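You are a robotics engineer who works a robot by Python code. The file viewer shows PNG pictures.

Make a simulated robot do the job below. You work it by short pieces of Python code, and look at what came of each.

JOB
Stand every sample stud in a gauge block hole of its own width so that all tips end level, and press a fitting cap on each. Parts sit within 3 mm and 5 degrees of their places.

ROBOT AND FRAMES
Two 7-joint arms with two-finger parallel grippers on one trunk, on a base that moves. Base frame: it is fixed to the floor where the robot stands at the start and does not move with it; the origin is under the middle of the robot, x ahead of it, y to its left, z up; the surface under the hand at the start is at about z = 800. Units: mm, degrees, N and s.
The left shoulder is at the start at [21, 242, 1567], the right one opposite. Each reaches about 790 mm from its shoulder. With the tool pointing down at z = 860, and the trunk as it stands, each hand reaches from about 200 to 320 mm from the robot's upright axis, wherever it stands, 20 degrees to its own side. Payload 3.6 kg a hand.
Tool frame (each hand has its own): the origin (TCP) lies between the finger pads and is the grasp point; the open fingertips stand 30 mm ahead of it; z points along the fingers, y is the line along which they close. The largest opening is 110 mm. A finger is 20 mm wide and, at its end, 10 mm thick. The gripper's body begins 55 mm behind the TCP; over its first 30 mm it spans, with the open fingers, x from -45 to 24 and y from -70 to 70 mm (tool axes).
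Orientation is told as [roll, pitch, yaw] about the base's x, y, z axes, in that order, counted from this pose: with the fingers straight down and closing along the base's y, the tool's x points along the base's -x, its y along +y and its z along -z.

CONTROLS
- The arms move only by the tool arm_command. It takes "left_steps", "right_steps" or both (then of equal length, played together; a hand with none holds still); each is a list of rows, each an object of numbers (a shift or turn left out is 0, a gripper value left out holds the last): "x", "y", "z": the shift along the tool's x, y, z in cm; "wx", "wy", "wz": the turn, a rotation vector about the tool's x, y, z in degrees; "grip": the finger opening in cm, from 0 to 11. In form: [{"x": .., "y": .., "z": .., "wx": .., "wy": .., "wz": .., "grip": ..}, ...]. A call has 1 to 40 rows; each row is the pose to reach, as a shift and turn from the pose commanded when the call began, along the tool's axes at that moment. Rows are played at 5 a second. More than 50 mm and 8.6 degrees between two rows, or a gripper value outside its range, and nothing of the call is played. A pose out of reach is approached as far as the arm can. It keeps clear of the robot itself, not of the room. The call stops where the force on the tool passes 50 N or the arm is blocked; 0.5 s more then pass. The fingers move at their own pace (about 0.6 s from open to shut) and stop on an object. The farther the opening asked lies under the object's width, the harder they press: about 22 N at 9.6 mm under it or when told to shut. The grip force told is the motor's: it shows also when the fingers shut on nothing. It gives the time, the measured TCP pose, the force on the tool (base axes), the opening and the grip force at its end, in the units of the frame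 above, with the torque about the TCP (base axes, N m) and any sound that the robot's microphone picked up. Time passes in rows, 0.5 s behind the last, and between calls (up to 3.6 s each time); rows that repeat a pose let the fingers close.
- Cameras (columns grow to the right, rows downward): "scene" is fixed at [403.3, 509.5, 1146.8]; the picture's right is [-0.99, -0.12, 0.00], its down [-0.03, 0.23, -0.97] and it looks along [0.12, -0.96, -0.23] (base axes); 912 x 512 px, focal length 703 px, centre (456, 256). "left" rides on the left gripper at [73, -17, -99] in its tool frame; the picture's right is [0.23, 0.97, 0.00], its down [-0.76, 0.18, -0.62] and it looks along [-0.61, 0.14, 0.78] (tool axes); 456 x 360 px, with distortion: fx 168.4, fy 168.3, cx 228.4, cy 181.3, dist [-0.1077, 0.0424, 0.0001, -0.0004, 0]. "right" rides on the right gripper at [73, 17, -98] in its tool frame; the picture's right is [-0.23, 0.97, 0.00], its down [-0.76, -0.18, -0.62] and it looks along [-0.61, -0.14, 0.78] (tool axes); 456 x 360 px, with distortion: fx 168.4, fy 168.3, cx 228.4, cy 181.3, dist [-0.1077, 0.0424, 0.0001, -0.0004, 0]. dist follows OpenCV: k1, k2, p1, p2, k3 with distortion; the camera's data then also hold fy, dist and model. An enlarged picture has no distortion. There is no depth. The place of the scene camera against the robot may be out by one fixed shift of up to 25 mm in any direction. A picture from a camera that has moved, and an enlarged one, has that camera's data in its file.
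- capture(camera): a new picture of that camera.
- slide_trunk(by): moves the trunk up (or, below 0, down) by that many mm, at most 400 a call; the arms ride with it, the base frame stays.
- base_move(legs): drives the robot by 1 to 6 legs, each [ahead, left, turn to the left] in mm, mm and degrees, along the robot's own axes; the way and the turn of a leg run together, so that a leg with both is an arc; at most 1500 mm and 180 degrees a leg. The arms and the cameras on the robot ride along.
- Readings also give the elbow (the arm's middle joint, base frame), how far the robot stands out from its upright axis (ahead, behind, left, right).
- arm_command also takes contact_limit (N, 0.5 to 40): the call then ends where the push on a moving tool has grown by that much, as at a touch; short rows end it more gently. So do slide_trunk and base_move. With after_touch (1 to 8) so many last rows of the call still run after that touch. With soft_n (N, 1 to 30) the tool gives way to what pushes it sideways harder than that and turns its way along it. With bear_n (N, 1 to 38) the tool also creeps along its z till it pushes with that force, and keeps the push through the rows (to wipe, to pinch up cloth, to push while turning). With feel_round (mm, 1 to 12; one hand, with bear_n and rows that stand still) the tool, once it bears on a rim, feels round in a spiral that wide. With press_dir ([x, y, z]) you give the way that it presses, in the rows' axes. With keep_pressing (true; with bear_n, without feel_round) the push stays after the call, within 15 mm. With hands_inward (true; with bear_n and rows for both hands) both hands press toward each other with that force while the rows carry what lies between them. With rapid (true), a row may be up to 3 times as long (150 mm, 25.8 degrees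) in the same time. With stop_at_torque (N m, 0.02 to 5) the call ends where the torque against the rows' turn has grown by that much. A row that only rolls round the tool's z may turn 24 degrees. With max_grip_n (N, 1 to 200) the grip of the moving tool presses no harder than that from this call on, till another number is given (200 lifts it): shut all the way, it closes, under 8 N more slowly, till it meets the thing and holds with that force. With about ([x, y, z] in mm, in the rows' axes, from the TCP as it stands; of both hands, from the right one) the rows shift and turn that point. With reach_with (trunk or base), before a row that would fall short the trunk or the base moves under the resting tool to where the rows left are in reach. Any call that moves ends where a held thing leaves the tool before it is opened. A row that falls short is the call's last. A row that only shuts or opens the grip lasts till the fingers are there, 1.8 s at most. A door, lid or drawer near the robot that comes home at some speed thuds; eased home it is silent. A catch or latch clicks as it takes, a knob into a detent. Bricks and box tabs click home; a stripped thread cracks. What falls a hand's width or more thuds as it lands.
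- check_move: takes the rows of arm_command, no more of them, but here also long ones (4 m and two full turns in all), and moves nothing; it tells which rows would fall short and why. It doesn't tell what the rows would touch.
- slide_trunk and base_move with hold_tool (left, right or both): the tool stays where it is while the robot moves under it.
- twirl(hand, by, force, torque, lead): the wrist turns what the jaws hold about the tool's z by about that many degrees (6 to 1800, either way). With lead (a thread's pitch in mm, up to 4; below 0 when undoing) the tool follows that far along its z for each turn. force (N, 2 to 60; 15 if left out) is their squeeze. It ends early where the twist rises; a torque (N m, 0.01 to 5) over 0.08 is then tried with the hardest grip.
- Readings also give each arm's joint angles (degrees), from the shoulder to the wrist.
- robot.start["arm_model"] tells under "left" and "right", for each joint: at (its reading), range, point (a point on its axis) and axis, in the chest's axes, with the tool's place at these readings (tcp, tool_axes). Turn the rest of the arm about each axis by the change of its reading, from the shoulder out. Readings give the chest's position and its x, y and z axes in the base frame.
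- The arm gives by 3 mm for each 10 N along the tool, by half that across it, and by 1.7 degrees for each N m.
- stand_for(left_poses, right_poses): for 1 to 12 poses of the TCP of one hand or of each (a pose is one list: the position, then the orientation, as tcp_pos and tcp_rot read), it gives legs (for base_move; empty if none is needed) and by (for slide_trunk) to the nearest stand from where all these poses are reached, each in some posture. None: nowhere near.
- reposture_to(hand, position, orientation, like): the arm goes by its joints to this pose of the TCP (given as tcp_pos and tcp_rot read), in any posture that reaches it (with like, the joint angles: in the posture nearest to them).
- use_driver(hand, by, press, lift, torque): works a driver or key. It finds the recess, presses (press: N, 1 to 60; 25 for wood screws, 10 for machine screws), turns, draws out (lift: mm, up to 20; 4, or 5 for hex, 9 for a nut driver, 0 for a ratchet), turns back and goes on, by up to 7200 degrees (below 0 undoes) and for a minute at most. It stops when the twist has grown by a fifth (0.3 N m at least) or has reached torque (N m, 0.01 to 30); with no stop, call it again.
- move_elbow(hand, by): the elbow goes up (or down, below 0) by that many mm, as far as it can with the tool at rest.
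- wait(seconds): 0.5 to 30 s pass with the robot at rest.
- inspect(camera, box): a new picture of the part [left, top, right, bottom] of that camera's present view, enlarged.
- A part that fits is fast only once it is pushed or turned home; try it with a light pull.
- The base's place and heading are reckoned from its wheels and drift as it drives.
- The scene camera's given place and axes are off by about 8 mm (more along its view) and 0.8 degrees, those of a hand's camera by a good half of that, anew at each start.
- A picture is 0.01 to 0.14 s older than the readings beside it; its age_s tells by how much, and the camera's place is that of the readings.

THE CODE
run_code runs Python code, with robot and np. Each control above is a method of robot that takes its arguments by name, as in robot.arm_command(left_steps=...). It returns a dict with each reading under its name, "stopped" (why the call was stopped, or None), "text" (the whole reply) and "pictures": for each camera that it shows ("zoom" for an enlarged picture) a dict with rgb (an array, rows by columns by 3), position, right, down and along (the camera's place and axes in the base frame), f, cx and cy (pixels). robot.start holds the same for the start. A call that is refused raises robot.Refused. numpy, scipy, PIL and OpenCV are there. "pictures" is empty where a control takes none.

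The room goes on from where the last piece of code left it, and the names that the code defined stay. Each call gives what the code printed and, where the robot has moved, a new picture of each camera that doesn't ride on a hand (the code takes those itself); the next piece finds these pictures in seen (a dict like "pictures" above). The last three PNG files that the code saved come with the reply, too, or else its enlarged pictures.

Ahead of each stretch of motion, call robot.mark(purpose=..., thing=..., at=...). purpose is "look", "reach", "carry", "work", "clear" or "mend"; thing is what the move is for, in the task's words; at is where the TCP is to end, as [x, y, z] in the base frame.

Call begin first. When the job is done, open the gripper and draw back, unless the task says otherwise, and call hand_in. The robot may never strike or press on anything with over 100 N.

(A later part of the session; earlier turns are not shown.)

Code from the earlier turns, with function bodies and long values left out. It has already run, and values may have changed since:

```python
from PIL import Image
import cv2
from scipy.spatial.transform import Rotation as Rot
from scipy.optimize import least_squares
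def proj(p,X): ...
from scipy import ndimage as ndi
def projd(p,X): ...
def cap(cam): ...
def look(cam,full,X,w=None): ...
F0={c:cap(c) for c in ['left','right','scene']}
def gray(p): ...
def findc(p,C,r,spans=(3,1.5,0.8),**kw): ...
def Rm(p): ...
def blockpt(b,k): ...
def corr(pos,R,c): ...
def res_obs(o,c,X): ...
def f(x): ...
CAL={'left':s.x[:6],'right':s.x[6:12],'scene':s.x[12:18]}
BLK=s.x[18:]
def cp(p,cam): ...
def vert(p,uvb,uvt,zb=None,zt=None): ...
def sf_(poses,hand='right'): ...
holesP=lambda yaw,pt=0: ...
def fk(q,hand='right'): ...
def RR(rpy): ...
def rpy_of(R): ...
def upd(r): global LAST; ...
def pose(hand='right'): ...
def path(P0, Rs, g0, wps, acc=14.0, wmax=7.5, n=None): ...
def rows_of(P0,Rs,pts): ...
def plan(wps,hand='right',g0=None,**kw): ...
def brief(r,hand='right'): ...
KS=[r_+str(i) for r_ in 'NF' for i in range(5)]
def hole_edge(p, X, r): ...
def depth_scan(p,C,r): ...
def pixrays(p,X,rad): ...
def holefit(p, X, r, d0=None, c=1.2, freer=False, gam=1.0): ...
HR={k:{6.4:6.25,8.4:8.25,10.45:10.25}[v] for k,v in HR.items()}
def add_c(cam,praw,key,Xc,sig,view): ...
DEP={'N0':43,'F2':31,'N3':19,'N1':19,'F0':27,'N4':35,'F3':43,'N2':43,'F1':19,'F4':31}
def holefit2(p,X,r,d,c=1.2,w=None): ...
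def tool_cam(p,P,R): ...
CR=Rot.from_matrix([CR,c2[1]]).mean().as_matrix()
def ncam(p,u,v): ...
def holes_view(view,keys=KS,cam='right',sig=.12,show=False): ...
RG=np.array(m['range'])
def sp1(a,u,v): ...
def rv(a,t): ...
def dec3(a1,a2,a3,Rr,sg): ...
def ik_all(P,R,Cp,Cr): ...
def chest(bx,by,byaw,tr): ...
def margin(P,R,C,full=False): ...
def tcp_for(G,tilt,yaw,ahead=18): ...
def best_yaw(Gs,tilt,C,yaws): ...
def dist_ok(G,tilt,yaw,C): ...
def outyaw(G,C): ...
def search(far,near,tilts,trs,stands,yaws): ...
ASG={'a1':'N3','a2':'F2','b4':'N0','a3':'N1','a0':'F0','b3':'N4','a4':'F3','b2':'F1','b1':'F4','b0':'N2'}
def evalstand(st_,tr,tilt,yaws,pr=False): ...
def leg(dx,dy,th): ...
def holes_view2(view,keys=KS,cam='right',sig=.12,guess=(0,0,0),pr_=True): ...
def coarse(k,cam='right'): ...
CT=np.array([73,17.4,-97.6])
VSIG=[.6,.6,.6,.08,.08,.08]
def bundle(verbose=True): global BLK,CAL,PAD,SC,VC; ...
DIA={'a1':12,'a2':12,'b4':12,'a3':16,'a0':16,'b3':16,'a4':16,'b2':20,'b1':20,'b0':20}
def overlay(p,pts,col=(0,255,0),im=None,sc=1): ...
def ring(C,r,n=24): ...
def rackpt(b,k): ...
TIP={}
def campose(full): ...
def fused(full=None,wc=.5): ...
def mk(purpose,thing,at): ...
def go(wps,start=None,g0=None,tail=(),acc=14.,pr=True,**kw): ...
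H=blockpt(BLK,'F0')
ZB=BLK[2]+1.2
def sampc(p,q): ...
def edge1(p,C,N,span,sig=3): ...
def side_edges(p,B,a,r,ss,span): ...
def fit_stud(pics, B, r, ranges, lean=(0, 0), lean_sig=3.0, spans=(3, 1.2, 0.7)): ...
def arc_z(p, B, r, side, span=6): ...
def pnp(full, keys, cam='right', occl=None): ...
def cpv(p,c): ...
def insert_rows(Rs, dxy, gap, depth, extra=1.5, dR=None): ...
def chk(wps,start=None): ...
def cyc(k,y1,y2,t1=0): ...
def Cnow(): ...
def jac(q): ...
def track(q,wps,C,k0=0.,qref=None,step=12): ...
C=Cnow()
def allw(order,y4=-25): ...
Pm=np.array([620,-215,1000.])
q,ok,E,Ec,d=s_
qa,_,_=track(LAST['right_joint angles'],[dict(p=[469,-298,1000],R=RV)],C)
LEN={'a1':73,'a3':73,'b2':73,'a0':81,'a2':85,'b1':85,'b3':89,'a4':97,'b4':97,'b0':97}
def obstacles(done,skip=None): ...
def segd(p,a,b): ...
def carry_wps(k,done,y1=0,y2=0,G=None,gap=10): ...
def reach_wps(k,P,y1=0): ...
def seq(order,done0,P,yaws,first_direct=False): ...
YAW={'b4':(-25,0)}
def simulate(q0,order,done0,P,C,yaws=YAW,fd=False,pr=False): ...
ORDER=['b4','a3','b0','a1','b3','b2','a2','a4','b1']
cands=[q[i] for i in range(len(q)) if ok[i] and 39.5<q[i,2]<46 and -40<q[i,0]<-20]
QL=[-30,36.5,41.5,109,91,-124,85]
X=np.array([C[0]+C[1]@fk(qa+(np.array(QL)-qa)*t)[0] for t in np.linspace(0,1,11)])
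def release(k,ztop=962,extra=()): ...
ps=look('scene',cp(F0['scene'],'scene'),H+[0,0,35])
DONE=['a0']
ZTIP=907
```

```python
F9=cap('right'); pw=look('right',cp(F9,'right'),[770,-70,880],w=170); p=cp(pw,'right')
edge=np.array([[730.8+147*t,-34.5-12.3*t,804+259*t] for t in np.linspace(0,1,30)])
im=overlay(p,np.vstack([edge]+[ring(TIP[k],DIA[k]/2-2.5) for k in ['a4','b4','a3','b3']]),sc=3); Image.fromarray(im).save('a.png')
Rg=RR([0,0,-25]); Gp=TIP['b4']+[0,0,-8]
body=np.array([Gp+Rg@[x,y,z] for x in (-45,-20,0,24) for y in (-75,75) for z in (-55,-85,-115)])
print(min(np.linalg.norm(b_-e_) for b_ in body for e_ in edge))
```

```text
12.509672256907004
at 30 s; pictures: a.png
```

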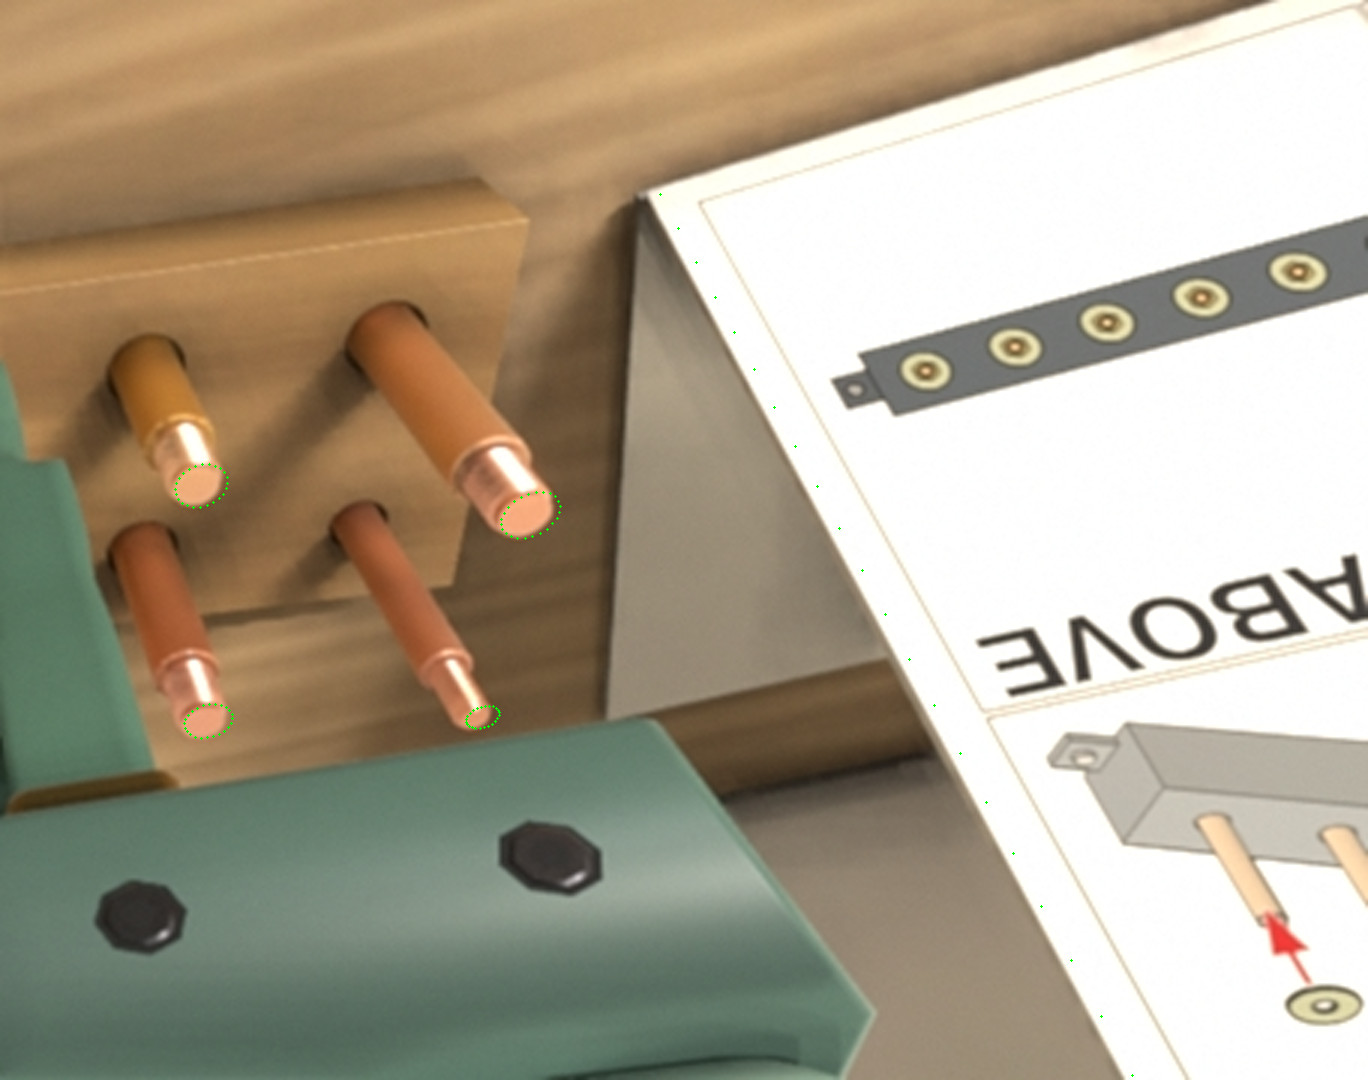

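```python
def pics(X,w=90,zs=0):
    full=cap('right'); pw=look('right',cp(full,'right'),X,w=w); ps=look('scene',cp(F0['scene'],'scene'),np.asarray(X)+[0,0,zs])
    a=cv2.resize(pw['rgb'],(648,512),interpolation=cv2.INTER_CUBIC); Image.fromarray(np.hstack([a,ps['rgb'][:,130:782]])).save('a.png'); return full,pw,ps
NAME={k:'sample stud, %d mm wide and %d mm long'%(DIA[k],LEN[k]-1) for k in DIA}
def grasp(k,y1=0,from_hole=True,start=None):
    P0,Rs=start or fused(); G=TIP[k]+[0,0,-8]
    w=reach_wps(k,P0,y1); w[-1]['b']=4; w[-1]['v']=24; w=w+[dict(p=G,v=20)]
    if not from_hole: w=w[1:]
    mk('reach',NAME[k],G)
    return go(w,start=(P0,Rs),acc=11,tail=[dict(grip=(DIA[k]-11)/10)])
r=grasp('b4',-25,False,start=fused(F9))
full,pw,ps=pics(TIP['b4']+[0,0,-40],w=120); print(fused(full)[0],rpy_of(fused(full)[1]))
```

```text
stop: None | t 33.5 pos [783.3, -120.4, 896.0] rot [-0.2, 0.2, -24.7] F [0.5, -1.0, 0.3] T [0.02, 0.0, 0.0] w 11.0 gf 21.9 q [24.5, 42.5, 3.5, 41.8, 65.4, -92.2, 69.0] elb [511.2, -183.8, 1172.7] []
[ 782.39 -120.92  896.15] [ -0.17   0.2  -24.69]
at 33 s; pictures: scene, a.png
```

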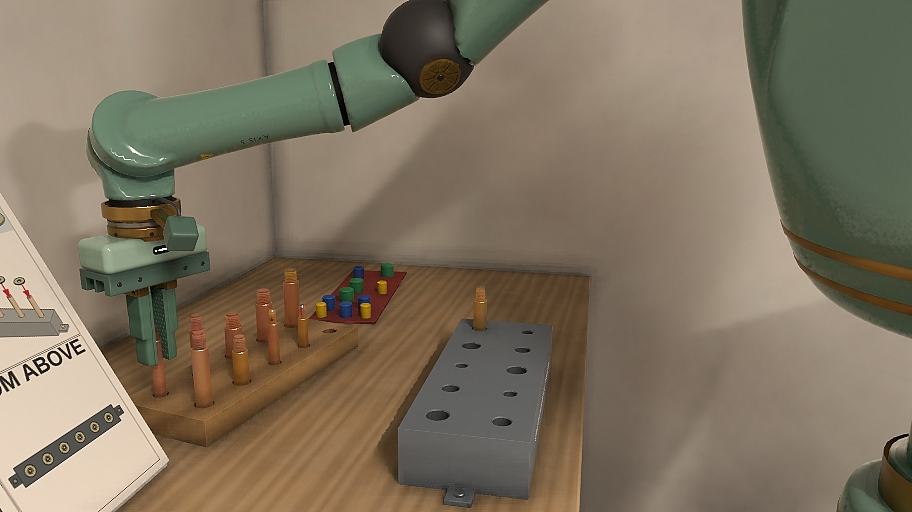

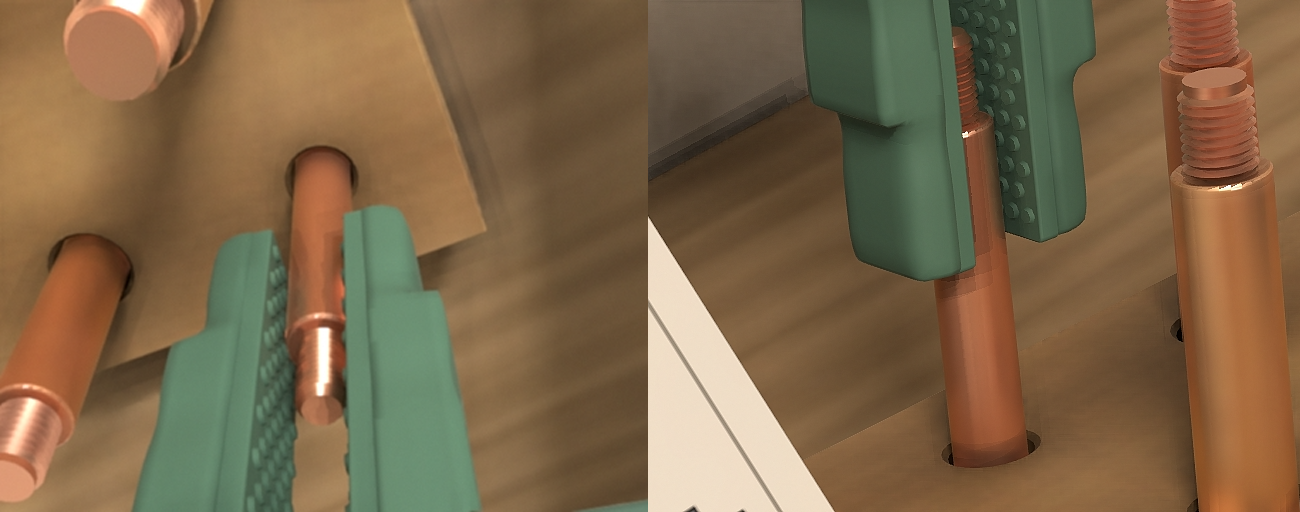

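```python
LEN={k:v-1 for k,v in LEN.items()}
def carry(k,y1=0,y2=0,wps=None):
    P0,Rs=fused(); H=blockpt(BLK,ASG[k]); w=wps or carry_wps(k,DONE,y1,y2,G=P0)
    t=chk(w,start=(P0,Rs))
    if 'every row' not in t: print(t); return None
    mk('carry',NAME[k]+', to the gauge block hole of its width and depth',[H[0],H[1],899])
    return go(w,start=(P0,Rs),acc=11)
def measure(k,gap=10):
    H=blockpt(BLK,ASG[k]); r=DIA[k]/2; full=cap('right'); Pf,Rf=fused(full); fc=cp(full,'right')
    free=[h for h in KS if h not in [ASG[d] for d in DONE] and h!=ASG[k]]
    def occl(X,rad):
        o=fc['position']
        for c,rr_,zlo,zhi in [(blockpt(BLK,ASG[d])[:2],DIA[d]/2,ZB,ZTIP) for d in DONE]+[(Pf[:2],r,ZB+gap,Pf[2]),(Pf[:2],28,Pf[2]-30,Pf[2]+60)]:
            for z in np.linspace(zlo,zhi,10):
                t=(z-X[2])/(o[2]-X[2])
                if np.linalg.norm((X+(o-X)*t)[:2]-c)<rr_+rad*(1-t): return True
        return False
    vc,info=pnp(full,free,occl=occl)
    pw=look('right',fc,H+[0,0,gap+8]); ps=look('scene',cp(F0['scene'],'scene'),H+[0,0,35]); ph=cpv(pw,vc); pS=cp(ps,'scene')
    Rv=Rm(ph)@(CR@Rot.from_rotvec(np.radians(CAL['right'][3:])).as_matrix()).T; Pv=ph['position']-Rv@(CT+CR@CAL['right'][:3])
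    B0=Pv+Rv@[0,0,LEN[k]-8-1]; vis=LEN[k]-8-1-30
    B,ln,rb,e,E=fit_stud([ph,pS],B0,r,[(2,max(12,vis-12)),(2,vis-9)])
    z,ez=arc_z(ph,B,r,-1,4); zs,es=arc_z(pS,np.r_[B[:2],z],r,-1,1.5); B[2]=z
    # the target hole itself, by its uncovered near rim
    a0=np.arctan2(*(ph['position']-H)[1::-1]); Ch,rh,eh,_=findc(ph,H+[0,0,1.2],HR[ASG[k]]+1.2,spans=(.8,.5),angs=a0+np.radians(np.arange(-80,81,4)),sign=0)
    print(k,'pnp',vc,info,'\n  B-H',B-H,'lean',ln,'rb',rb,'e',e,'z',round(z,2),round(zs,2),'len~',round(Pv[2]+8-(z-1),1),'rim',(Ch-H)[:2],round(rh,2),'tool',Pv-Pf,rpy_of(Rv))
    a=overlay(ph,np.vstack([[e for e,_ in E[0]],ring(H,HR[ASG[k]]),ring(B,r)]),sc=1.4223); b=overlay(pS,np.vstack([[e for e,_ in E[1]],ring(H,HR[ASG[k]]),ring(B,r)]))
    Image.fromarray(np.hstack([a[:512],b[:,130:782]])).save('a.png')
    return dict(B=B,H=H,lean=ln,R=Rf,P=Pv,gap=z-1-ZB)
for w in carry_wps('b4',DONE,-25,0): print(w['p'])
r=carry('b4',-25,0)
if r: M=measure('b4')
```

```text
[np.float64(781.4318786466497), np.float64(-120.83859451213078), np.float64(986.2674518354047)]
[ 682.   -167.59  982.27]
[ 416.28 -292.52 1009.  ]
[np.float64(412.6638612323041), np.float64(-294.2212470078774), np.float64(952.6832913472753)]
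stop: None | t 37.4 pos [410.7, -292.7, 951.3] rot [0.2, 0.1, -0.4] F [0.4, 0.4, -1.3] T [0.04, -0.03, 0.02] w 11.0 gf 22.1 q [-47.6, -6.7, 55.4, 129.2, 72.1, -111.7, 41.8] elb [123.7, -301.3, 1157.9] []
b4 pnp [-0.61  0.33 -0.78  0.04 -0.    0.06] [('N1', 0.09), ('N2', 0.12), ('N3', 0.06), ('F1', 0.09), ('F2', 0.07)] 
  B-H [-0.46  1.96 11.58] lean [-0.05  0.02] rb [-0.05 -0.1 ] e [0.04 0.07] z 865.06 865.13 len~ 95.4 rim [0.37 0.38] 7.17 tool [-0.02 -0.15  0.46] [ 0.23  0.05 -0.4 ]
at 37 s; pictures: scene, a.png
```

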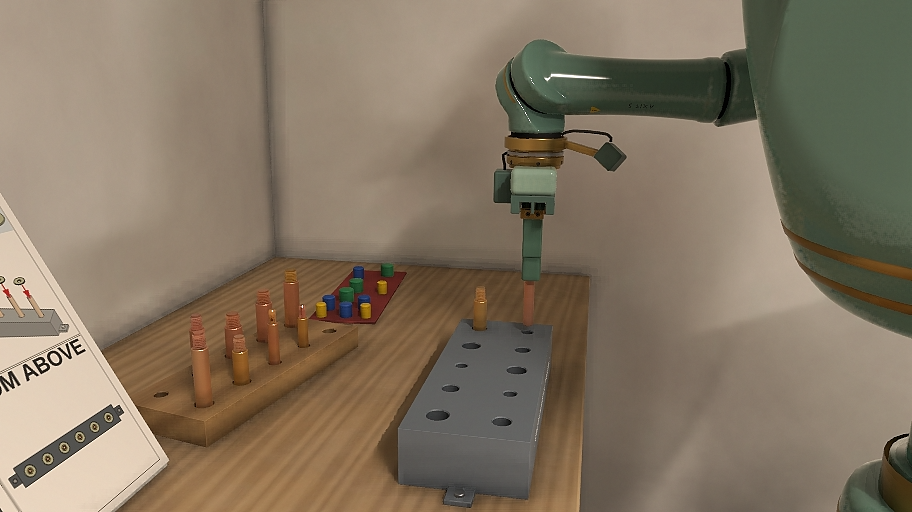

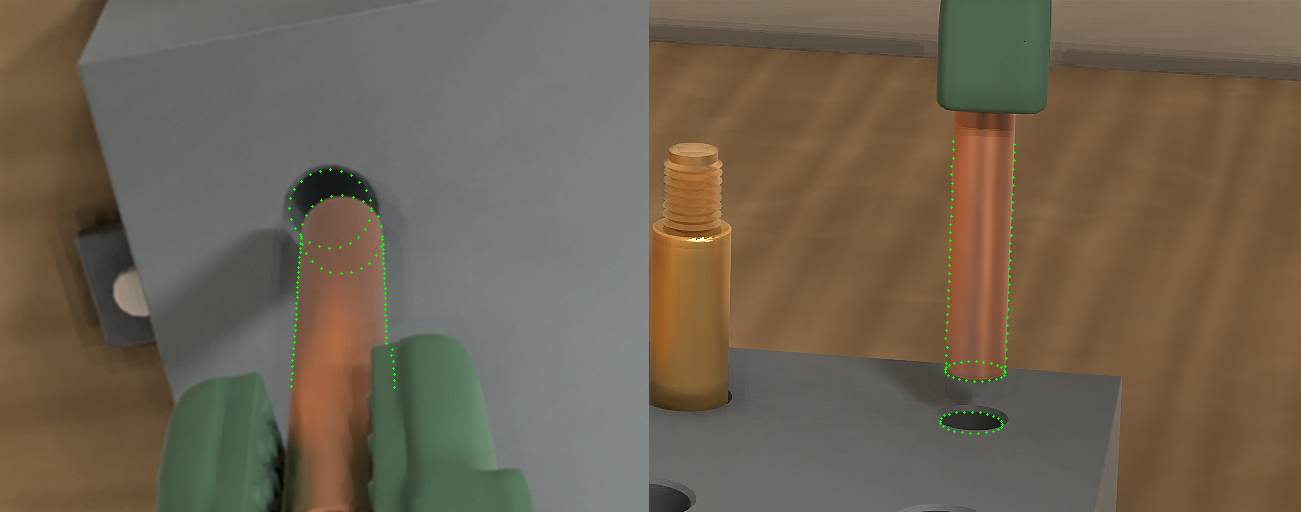

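```python
def insert(k,M):
    dR=np.radians([M['lean'][1],-M['lean'][0],0]) if np.hypot(*M['lean'])>.35 else None
    dxy=(M['H']-M['B'])[:2]
    if dR is not None: dxy=dxy-np.cross(dR,M['B']-M['P'])[:2]
    dep=DEP[ASG[k]]+.8
    r=upd(robot.arm_command(right_steps=insert_rows(M['R'],dxy,M['gap'],dep,extra=2,dR=dR),contact_limit=7)); brief(r)
    Pf,Rf=fused(); went=M['P'][2]-Pf[2]-M['gap']; print('went in',round(went,1),'expected',round(dep,1))
    return abs(went-dep)<2
okk=insert('b4',M)
full,pw,ps=pics(M['H']+[0,0,25],w=90)
```

```text
stop: None | t 40.9 pos [412.3, -294.9, 898.3] rot [0.2, 0.1, -0.4] F [-0.5, -0.2, 3.9] T [-0.01, 0.02, -0.03] w 11.0 gf 22.1 q [-43.0, -8.3, 53.3, 119.3, 62.3, -102.1, 32.3] elb [126.7, -281.6, 1138.6] []
went in 44.4 expected 43.8
at 41 s; pictures: scene, a.png
```

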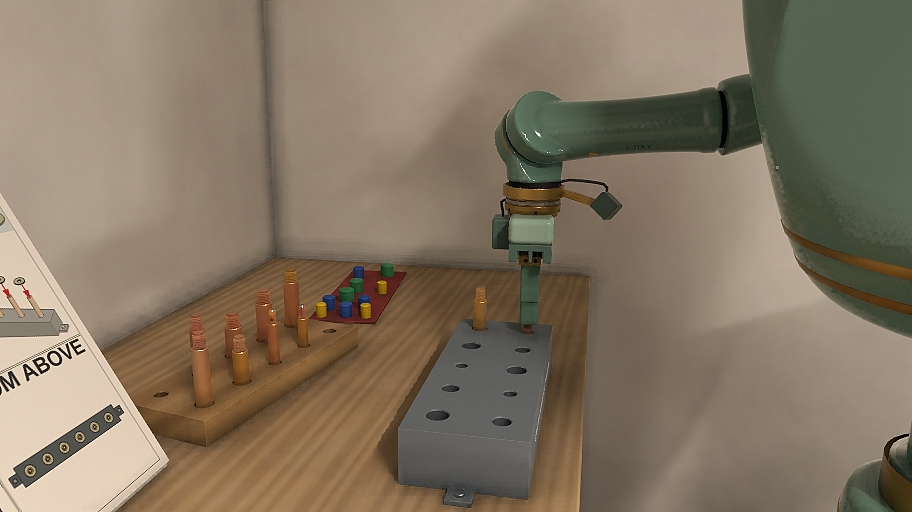

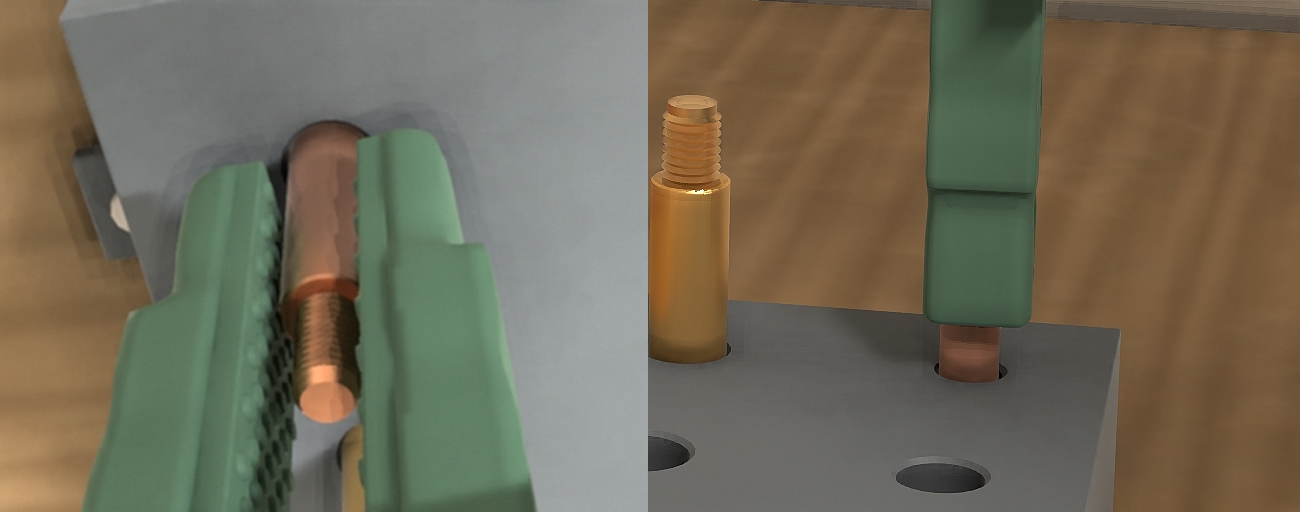

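```python
def letgo(k):
    mk('clear',NAME[k]+', standing in its hole',pose()[0])
    r=upd(robot.arm_command(right_steps=[dict(grip=(DIA[k]+14)/10)])); DONE.append(k); print('opened',r['right_gripper_width'])
def next_stud(k,y1=0,y2=0):
    P0,Rs=fused(); H=blockpt(BLK,ASG[k])
    t=chk(reach_wps(k,P0,y1)+[dict(p=TIP[k]+[0,0,-8])]+carry_wps(k,DONE,y1,y2)+[dict(p=[H[0],H[1],897])],start=(P0,Rs))
    if 'every row' not in t: print(t); return None
    r=grasp(k,y1,start=(P0,Rs))
    if r['stopped'] or abs(r['right_gripper_width']-(DIA[k]-1.1))>1 or np.linalg.norm(r['right_ft_force'])>6: print('grasp odd'); pics(TIP[k]+[0,0,-30],w=120); return None
    r=carry(k,y1,y2)
    if r is None or r['stopped']: return None
    return measure(k)
letgo('b4'); M=next_stud('a3')
```

```text
opened 26.2
stop: None | t 46.0 pos [711.5, -162.5, 873.4] rot [-0.2, 0.0, 0.3] F [0.3, 0.2, 0.8] T [0.01, 0.02, -0.01] w 15.0 gf 21.8 q [3.0, 32.8, 25.9, 66.0, 59.7, -101.0, 47.1] elb [434.7, -226.5, 1120.9] []
stop: None | t 49.0 pos [416.4, -237.0, 926.3] rot [0.1, -0.1, -0.1] F [0.0, 0.5, -1.3] T [-0.04, 0.0, 0.01] w 15.0 gf 22.7 q [-46.8, -3.5, 42.1, 129.6, 62.4, -107.0, 50.6] elb [136.5, -304.5, 1152.8] []
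a3 pnp [0.4  0.17 0.54 0.01 0.01 0.01] [('N2', 0.08), ('N3', 0.04), ('N4', 0.02), ('F2', 0.08), ('F3', 0.05)] 
  B-H [0.31 0.48 9.5 ] lean [ 0.09 -0.21] rb [-0.04 -0.05] e [0.03 0.07] z 862.98 863.24 len~ 72.5 rim [0.71 0.07] 9.47 tool [-0.05  0.57 -0.09] [ 0.24 -0.03 -0.13]
at 49 s; pictures: scene, a.png
```

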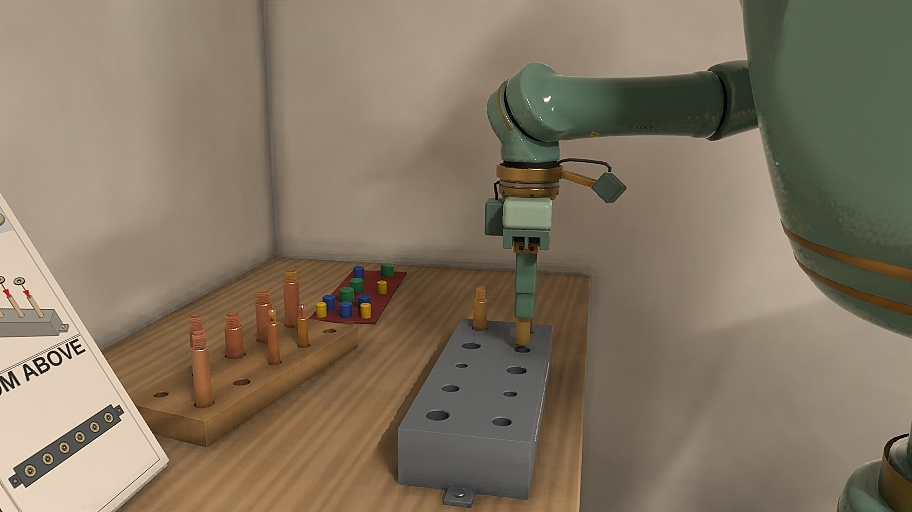

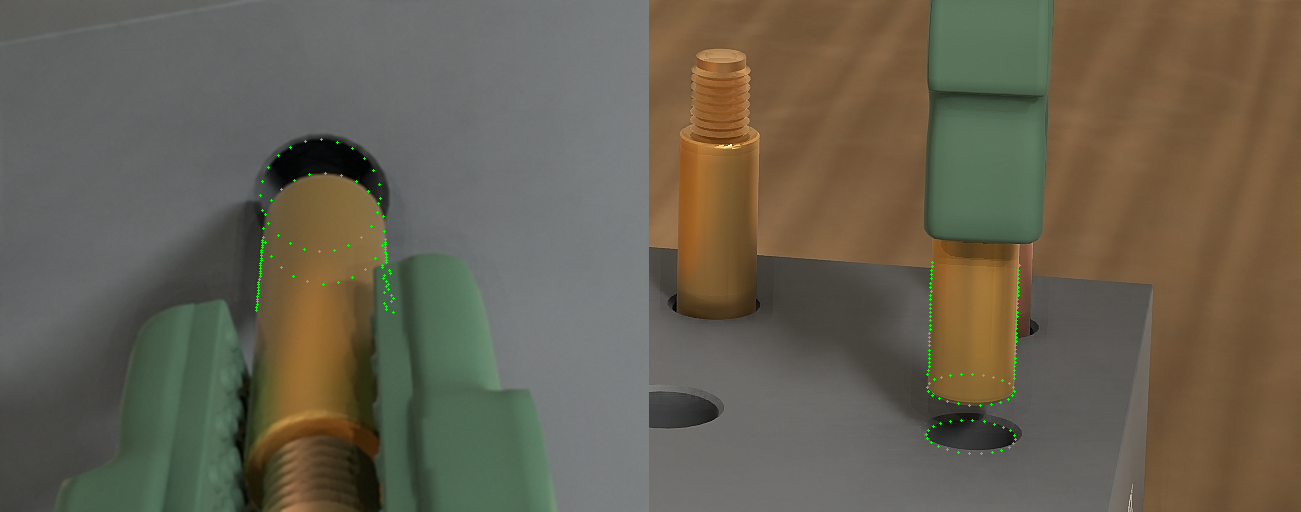

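```python
okk=insert('a3',M)
if okk:
    letgo('a3'); M=next_stud('b0')
```

```text
stop: None | t 51.6 pos [416.0, -237.0, 898.5] rot [0.0, -0.1, -0.1] F [-1.5, 0.0, 3.9] T [-0.02, 0.01, 0.02] w 15.0 gf 22.2 q [-44.5, -4.7, 40.9, 124.1, 57.4, -101.8, 45.8] elb [137.6, -291.2, 1142.9] []
went in 20.2 expected 19.8
opened 30.2
stop: None | t 56.7 pos [721.4, -346.7, 894.0] rot [-0.1, 0.1, 0.1] F [0.7, -0.4, 0.6] T [-0.05, -0.02, 0.0] w 19.2 gf 21.1 q [-8.4, 45.4, 40.3, 48.8, 69.2, -92.6, 21.5] elb [447.6, -296.2, 1169.7] []
stop: None | t 60.0 pos [419.9, -178.7, 951.6] rot [-0.1, 0.2, 0.1] F [0.2, 0.2, -2.2] T [0.02, -0.02, 0.01] w 19.2 gf 21.1 q [-43.8, 0.8, 33.1, 136.7, 63.5, -118.3, 68.4] elb [163.6, -306.2, 1141.2] []
b0 pnp [-0.08 -0.31  0.29  0.04 -0.03  0.  ] [('N3', 0.03), ('N4', 0.05), ('F3', 0.02), ('F4', 0.07)] 
  B-H [ 0.26  0.14 12.99] lean [-0.05  0.08] rb [-0.1  -0.06] e [0.03 0.07] z 866.48 866.68 len~ 94.2 rim [-0.13  0.17] 11.25 tool [ 0.34  0.01 -0.21] [0.02 0.01 0.14]
at 60 s; pictures: scene, a.png
```

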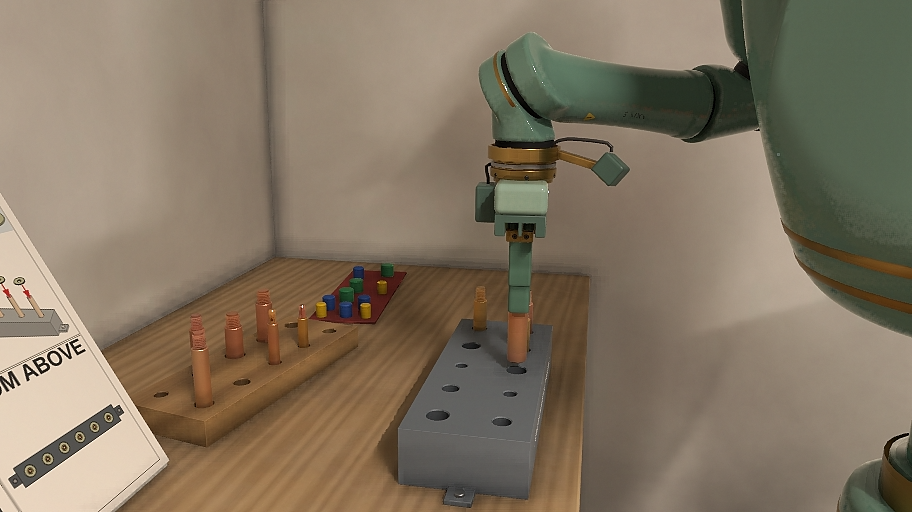

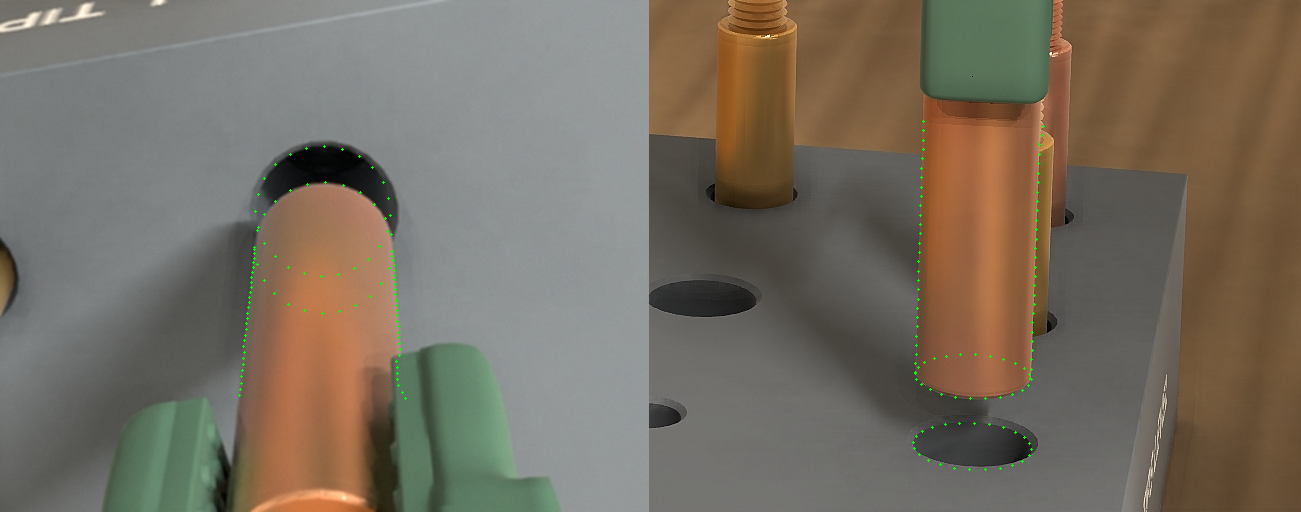

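```python
okk=insert('b0',M)
if okk:
    letgo('b0'); M=next_stud('a1')
```

```text
stop: None | t 63.5 pos [419.6, -177.9, 897.1] rot [-0.2, 0.1, 0.1] F [0.8, -0.3, 4.3] T [0.0, -0.01, 0.0] w 19.2 gf 21.3 q [-42.1, 0.0, 29.4, 126.1, 52.7, -104.5, 59.4] elb [165.3, -298.3, 1131.7] []
went in 44.2 expected 43.8
opened 34.1
stop: None | t 68.4 pos [684.5, -277.2, 874.2] rot [0.1, -0.2, 0.1] F [-0.9, 0.0, 0.0] T [0.04, -0.02, 0.01] w 10.9 gf 22.0 q [-11.9, 34.6, 39.0, 67.9, 65.5, -97.3, 35.1] elb [401.8, -283.4, 1127.8] []
stop: None | t 71.5 pos [426.6, -120.6, 927.9] rot [0.0, 0.0, 0.1] F [0.4, 0.0, -0.4] T [0.01, 0.0, -0.02] w 10.9 gf 22.4 q [-36.8, 3.9, 21.3, 132.2, 56.0, -118.5, 77.2] elb [190.6, -288.5, 1114.2] []
a1 pnp [ 0.05  0.38  0.12 -0.02  0.01 -0.01] [('N4', 0.04), ('F4', 0.04)] 
  B-H [ 0.75 -0.25 10.08] lean [0.23 0.16] rb [-0.6  -0.03] e [0.02 0.06] z 863.56 864.11 len~ 73.8 rim [-0.5   0.78] 6.68 tool [-0.    0.23  0.31] [-0.05 -0.13 -0.09]
at 71 s; pictures: scene, a.png
```

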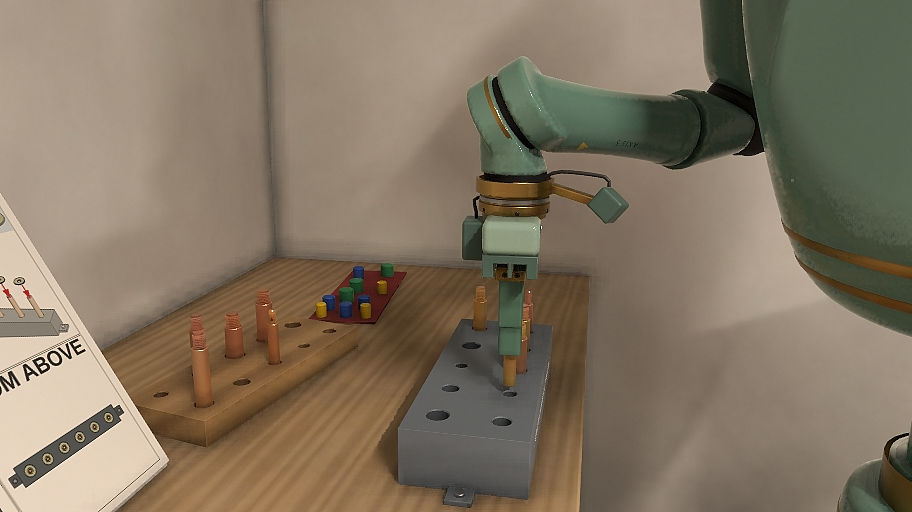

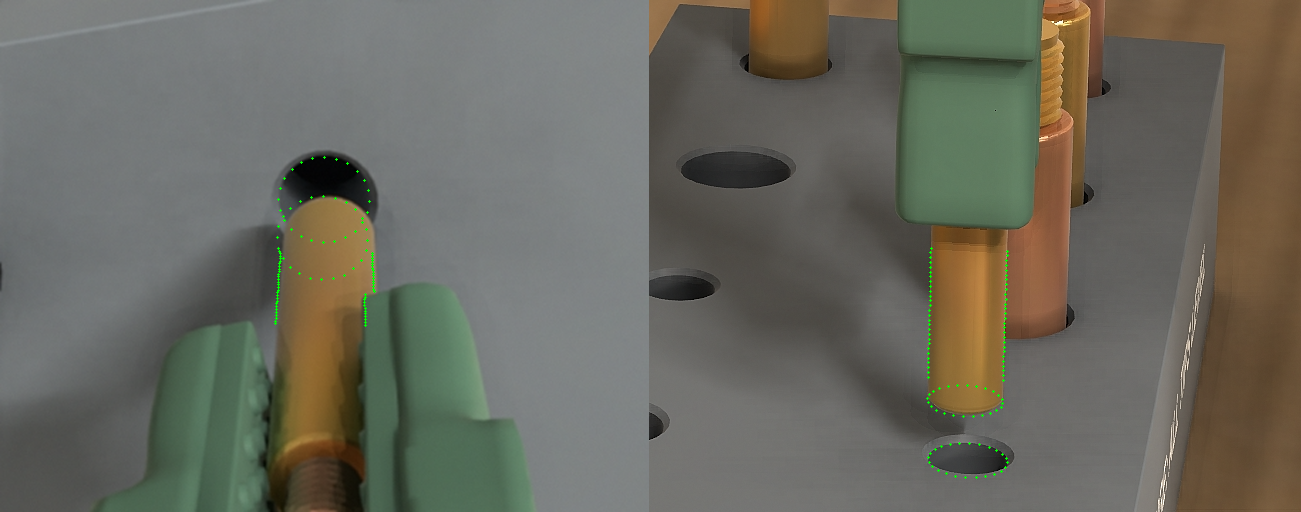

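```python
_fit_stud=fit_stud
def fit_stud(pics,B,r,ranges,**kw):
    ranges=[(1,max(9,ranges[0][1]-12))]+list(ranges[1:]); return _fit_stud(pics,B,r,ranges,lean_sig=1.,**kw)
M=measure('a1')
```

```text
a1 pnp [ 0.05  0.38  0.11 -0.02  0.01 -0.01] [('N4', 0.04), ('F4', 0.04)] 
  B-H [ 0.72  0.67 10.57] lean [ 0.24 -0.23] rb [-0.01 -0.04] e [0.02 0.04] z 864.05 864.53 len~ 73.3 rim [-0.48  0.76] 6.71 tool [-0.    0.23  0.31] [-0.05 -0.13 -0.09]
at 71 s; pictures: a.png
```

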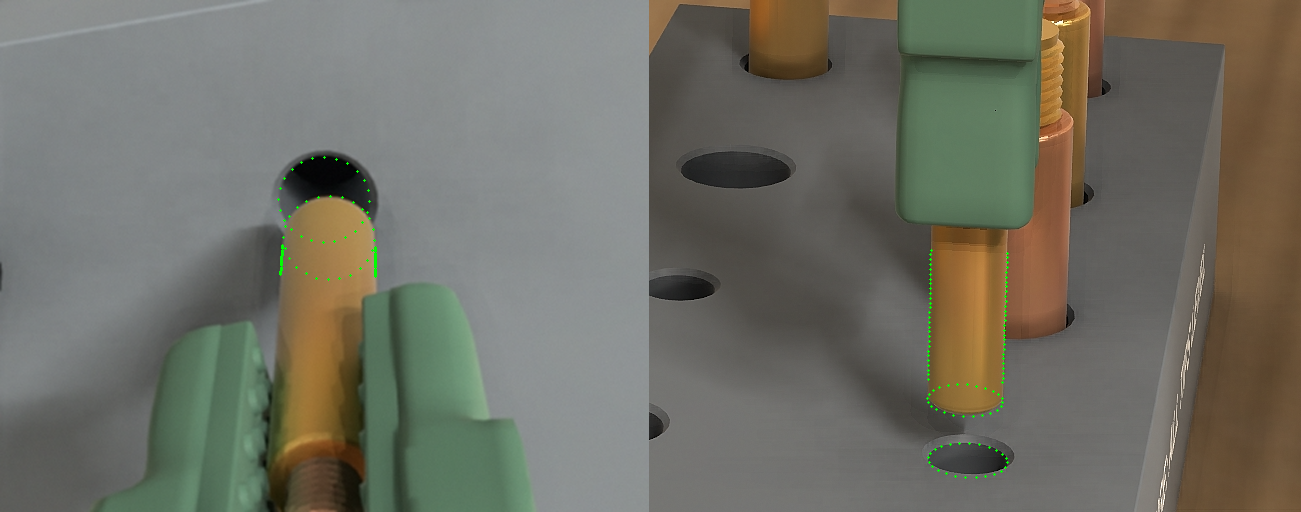

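```python
okk=insert('a1',M)
if okk:
    letgo('a1'); M=next_stud('b3')
```

```text
stop: stopped in row 12 (right hand): the force on the tool changed by as much as was asked; the commanded pose now lies on the row's line, as far along as the tool got | t 74.4 pos [424.8, -120.4, 899.0] rot [0.0, -0.1, 0.1] F [1.4, -0.1, 0.6] T [-0.03, -0.02, -0.04] w 10.9 gf 22.0 q [-37.0, 4.1, 19.3, 126.8, 50.5, -110.0, 72.8] elb [191.3, -289.4, 1118.2] []
went in 21.1 expected 19.8
opened 25.7
stop: None | t 79.0 pos [767.1, -179.2, 888.6] rot [-0.3, 0.0, -0.1] F [-0.9, 0.8, 2.0] T [0.03, 0.06, -0.03] w 15.2 gf 20.1 q [15.2, 40.1, 21.4, 47.1, 59.1, -95.4, 38.2] elb [489.4, -208.5, 1156.7] []
stop: None | t 82.2 pos [427.9, -63.2, 945.4] rot [0.2, 0.1, 0.0] F [0.6, -0.2, -0.9] T [0.03, 0.04, 0.02] w 15.2 gf 20.7 q [-28.3, 4.8, 12.9, 133.3, 59.2, -131.7, 92.1] elb [219.9, -261.0, 1092.8] []
b3 pnp [0. 0. 0. 0. 0. 0.] [] 
  B-H [-0.17  2.04 10.78] lean [ 0.21 -0.32] rb [ 0.03 -0.06] e [0.02 0.04] z 864.26 863.24 len~ 90.6 rim [-0.96  1.  ] 8.92 tool [-0.31  0.96  0.2 ] [ 0.22  0.18 -0.04]
at 82 s; pictures: scene, a.png
```

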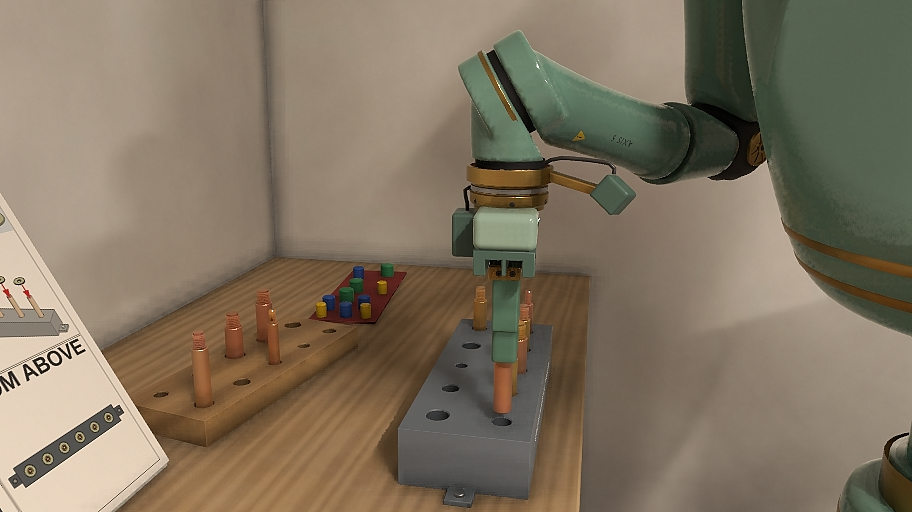

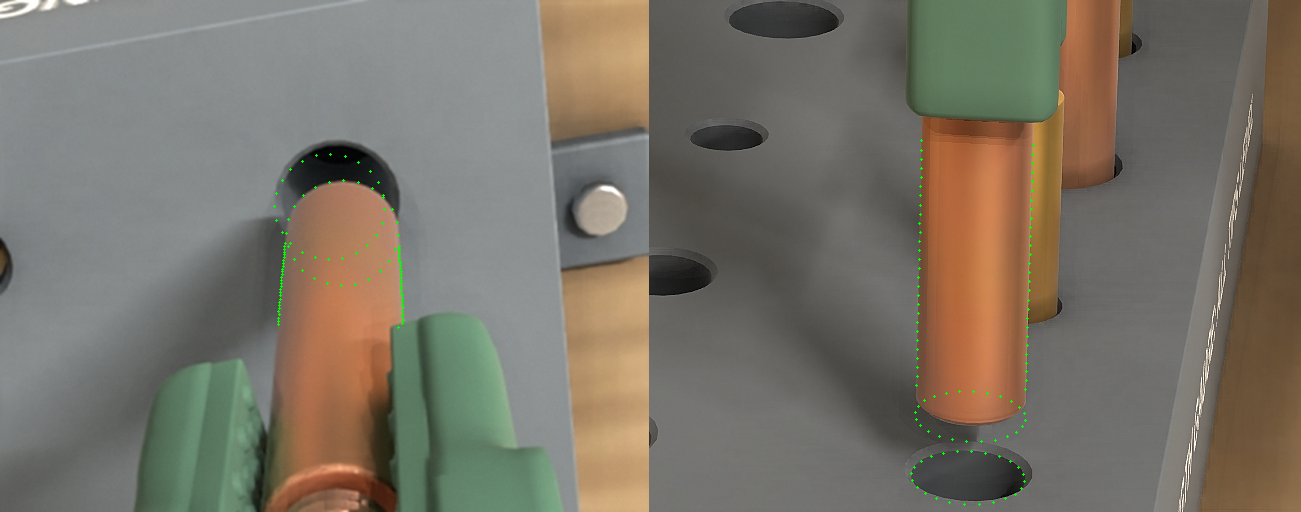

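```python
def greymask(p):
    if 'gm' not in p:
        a=ndi.gaussian_filter(p['rgb'].astype(np.float32),(1,1,0)); R_,G_,B_=a[...,0],a[...,1],a[...,2]
        col=((R_-B_)>7+.06*R_)|((G_-(R_+B_)/2)>5+.04*G_); col=ndi.binary_opening(col,iterations=2)
        p['gm']=~ndi.binary_dilation(col,iterations=5)
    return p['gm']
def pixrays(p,X,rad):
    angs=np.linspace(0,2*np.pi,24); q=proj(p,np.asarray(X)+rad*np.stack([np.cos(angs),np.sin(angs),0*angs],-1))
    H,W=p['rgb'].shape[:2]
    u0,v0=np.maximum(q.min(0),0).astype(int); u1,v1=np.minimum(q.max(0)+1,[W-1,H-1]).astype(int)
    stp=max(1,int(np.sqrt((u1-u0)*(v1-v0)/9000)))
    uu,vv=np.meshgrid(np.arange(u0,u1,stp),np.arange(v0,v1,stp)); uu=uu.ravel(); vv=vv.ravel()
    d=((uu-p['cx'])/p['f'])[:,None]*p['right']+((vv-p['cy'])/p['f'])[:,None]*p['down']+p['along']
    s=d[:,:2]/-d[:,2:]; T=p['position'][:2]+s*(p['position'][2]-X[2])
    m0=np.linalg.norm(T-X[:2],axis=1)<rad; m=m0&greymask(p)[vv,uu]
    global COVER; COVER=m.sum()/max(m0.sum(),1)
    return T[m],s[m],gray(p)[vv[m],uu[m]]
CURH=None
def pnp(full,keys,cam='right',occl=None):
    ob=[]
    for k in list(keys)+([CURH] if CURH else []):
        X=blockpt(BLK,k); fc=cp(full,cam); u,v=projd(fc,X)
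        if not(14<u<442 and 12<v<200) or np.linalg.norm((X-fc['position'])[:2])>215: continue
        pr=look(cam,fc,X); p=cp(pr,cam); pixrays(p,X,HR[k]+4.2); cov=COVER
        if cov<(.35 if k==CURH else .6): continue
        C,r_,e=holefit2(p,X,HR[k],DEP[k]+.8)
        if abs(r_-HR[k])<.3 and e<8:
            d=Rm(p).T@(C-p['position']); ob.append(dict(pos=np.array(pr['position']),R=Rm(pr),n=d/np.linalg.norm(d),sig=.1 if cov>.9 else .2,key=k,cov=cov))
    if not ob: return np.zeros(6),ob
    so=least_squares(lambda c:np.concatenate([res_obs(o,CAL[cam]+c,blockpt(BLK,o['key'])) for o in ob]+[c/VSIG]),np.zeros(6),loss='soft_l1')
    return so.x,[(o['key'],round(float(o['cov']),2),round(float(np.linalg.norm(res_obs(o,CAL[cam]+so.x,blockpt(BLK,o['key'])))*o['sig']),2)) for o in ob]
_measure=measure
def measure(k,gap=10):
    global CURH
    CURH=ASG[k]; M=_measure(k,gap); CURH=None; return M
M=measure('b3')
```

```text
b3 pnp [-0.63  0.88 -0.2  -0.05 -0.05 -0.02] [('F2', 1.0, 0.03)] 
  B-H [-0.12  1.21 12.73] lean [ 0.21 -0.28] rb [-0.02 -0.05] e [0.02 0.03] z 866.21 866.58 len~ 89.4 rim [-0.23  0.38] 9.36 tool [0.15 0.09 0.97] [ 0.16  0.14 -0.05]
at 82 s; pictures: a.png
```

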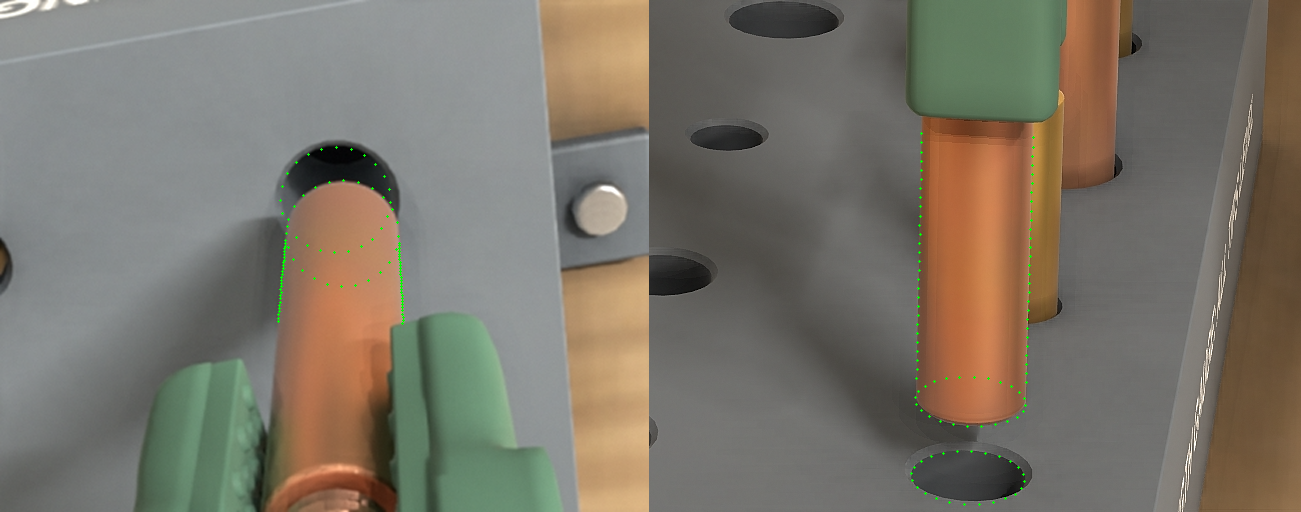

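```python
full=cap('right'); fc=cp(full,'right'); X=blockpt(BLK,'N4'); p=cp(look('right',fc,X),'right'); pixrays(p,X,12.45); print(COVER)
C_,r_,e=holefit2(p,X,HR['N4'],35.8); print(C_-X,r_,e)
im=p['rgb'].copy(); im[~greymask(p)]//=3; Image.fromarray(overlay(p,ring(C_,r_),im=cv2.resize(im,None,fx=2,fy=2),sc=2)).save('a.png')
```

```text
0.463085263676688
[-1.16  1.44  0.  ] 8.07740496557196 11.660332305076725
at 82 s; pictures: a.png
```

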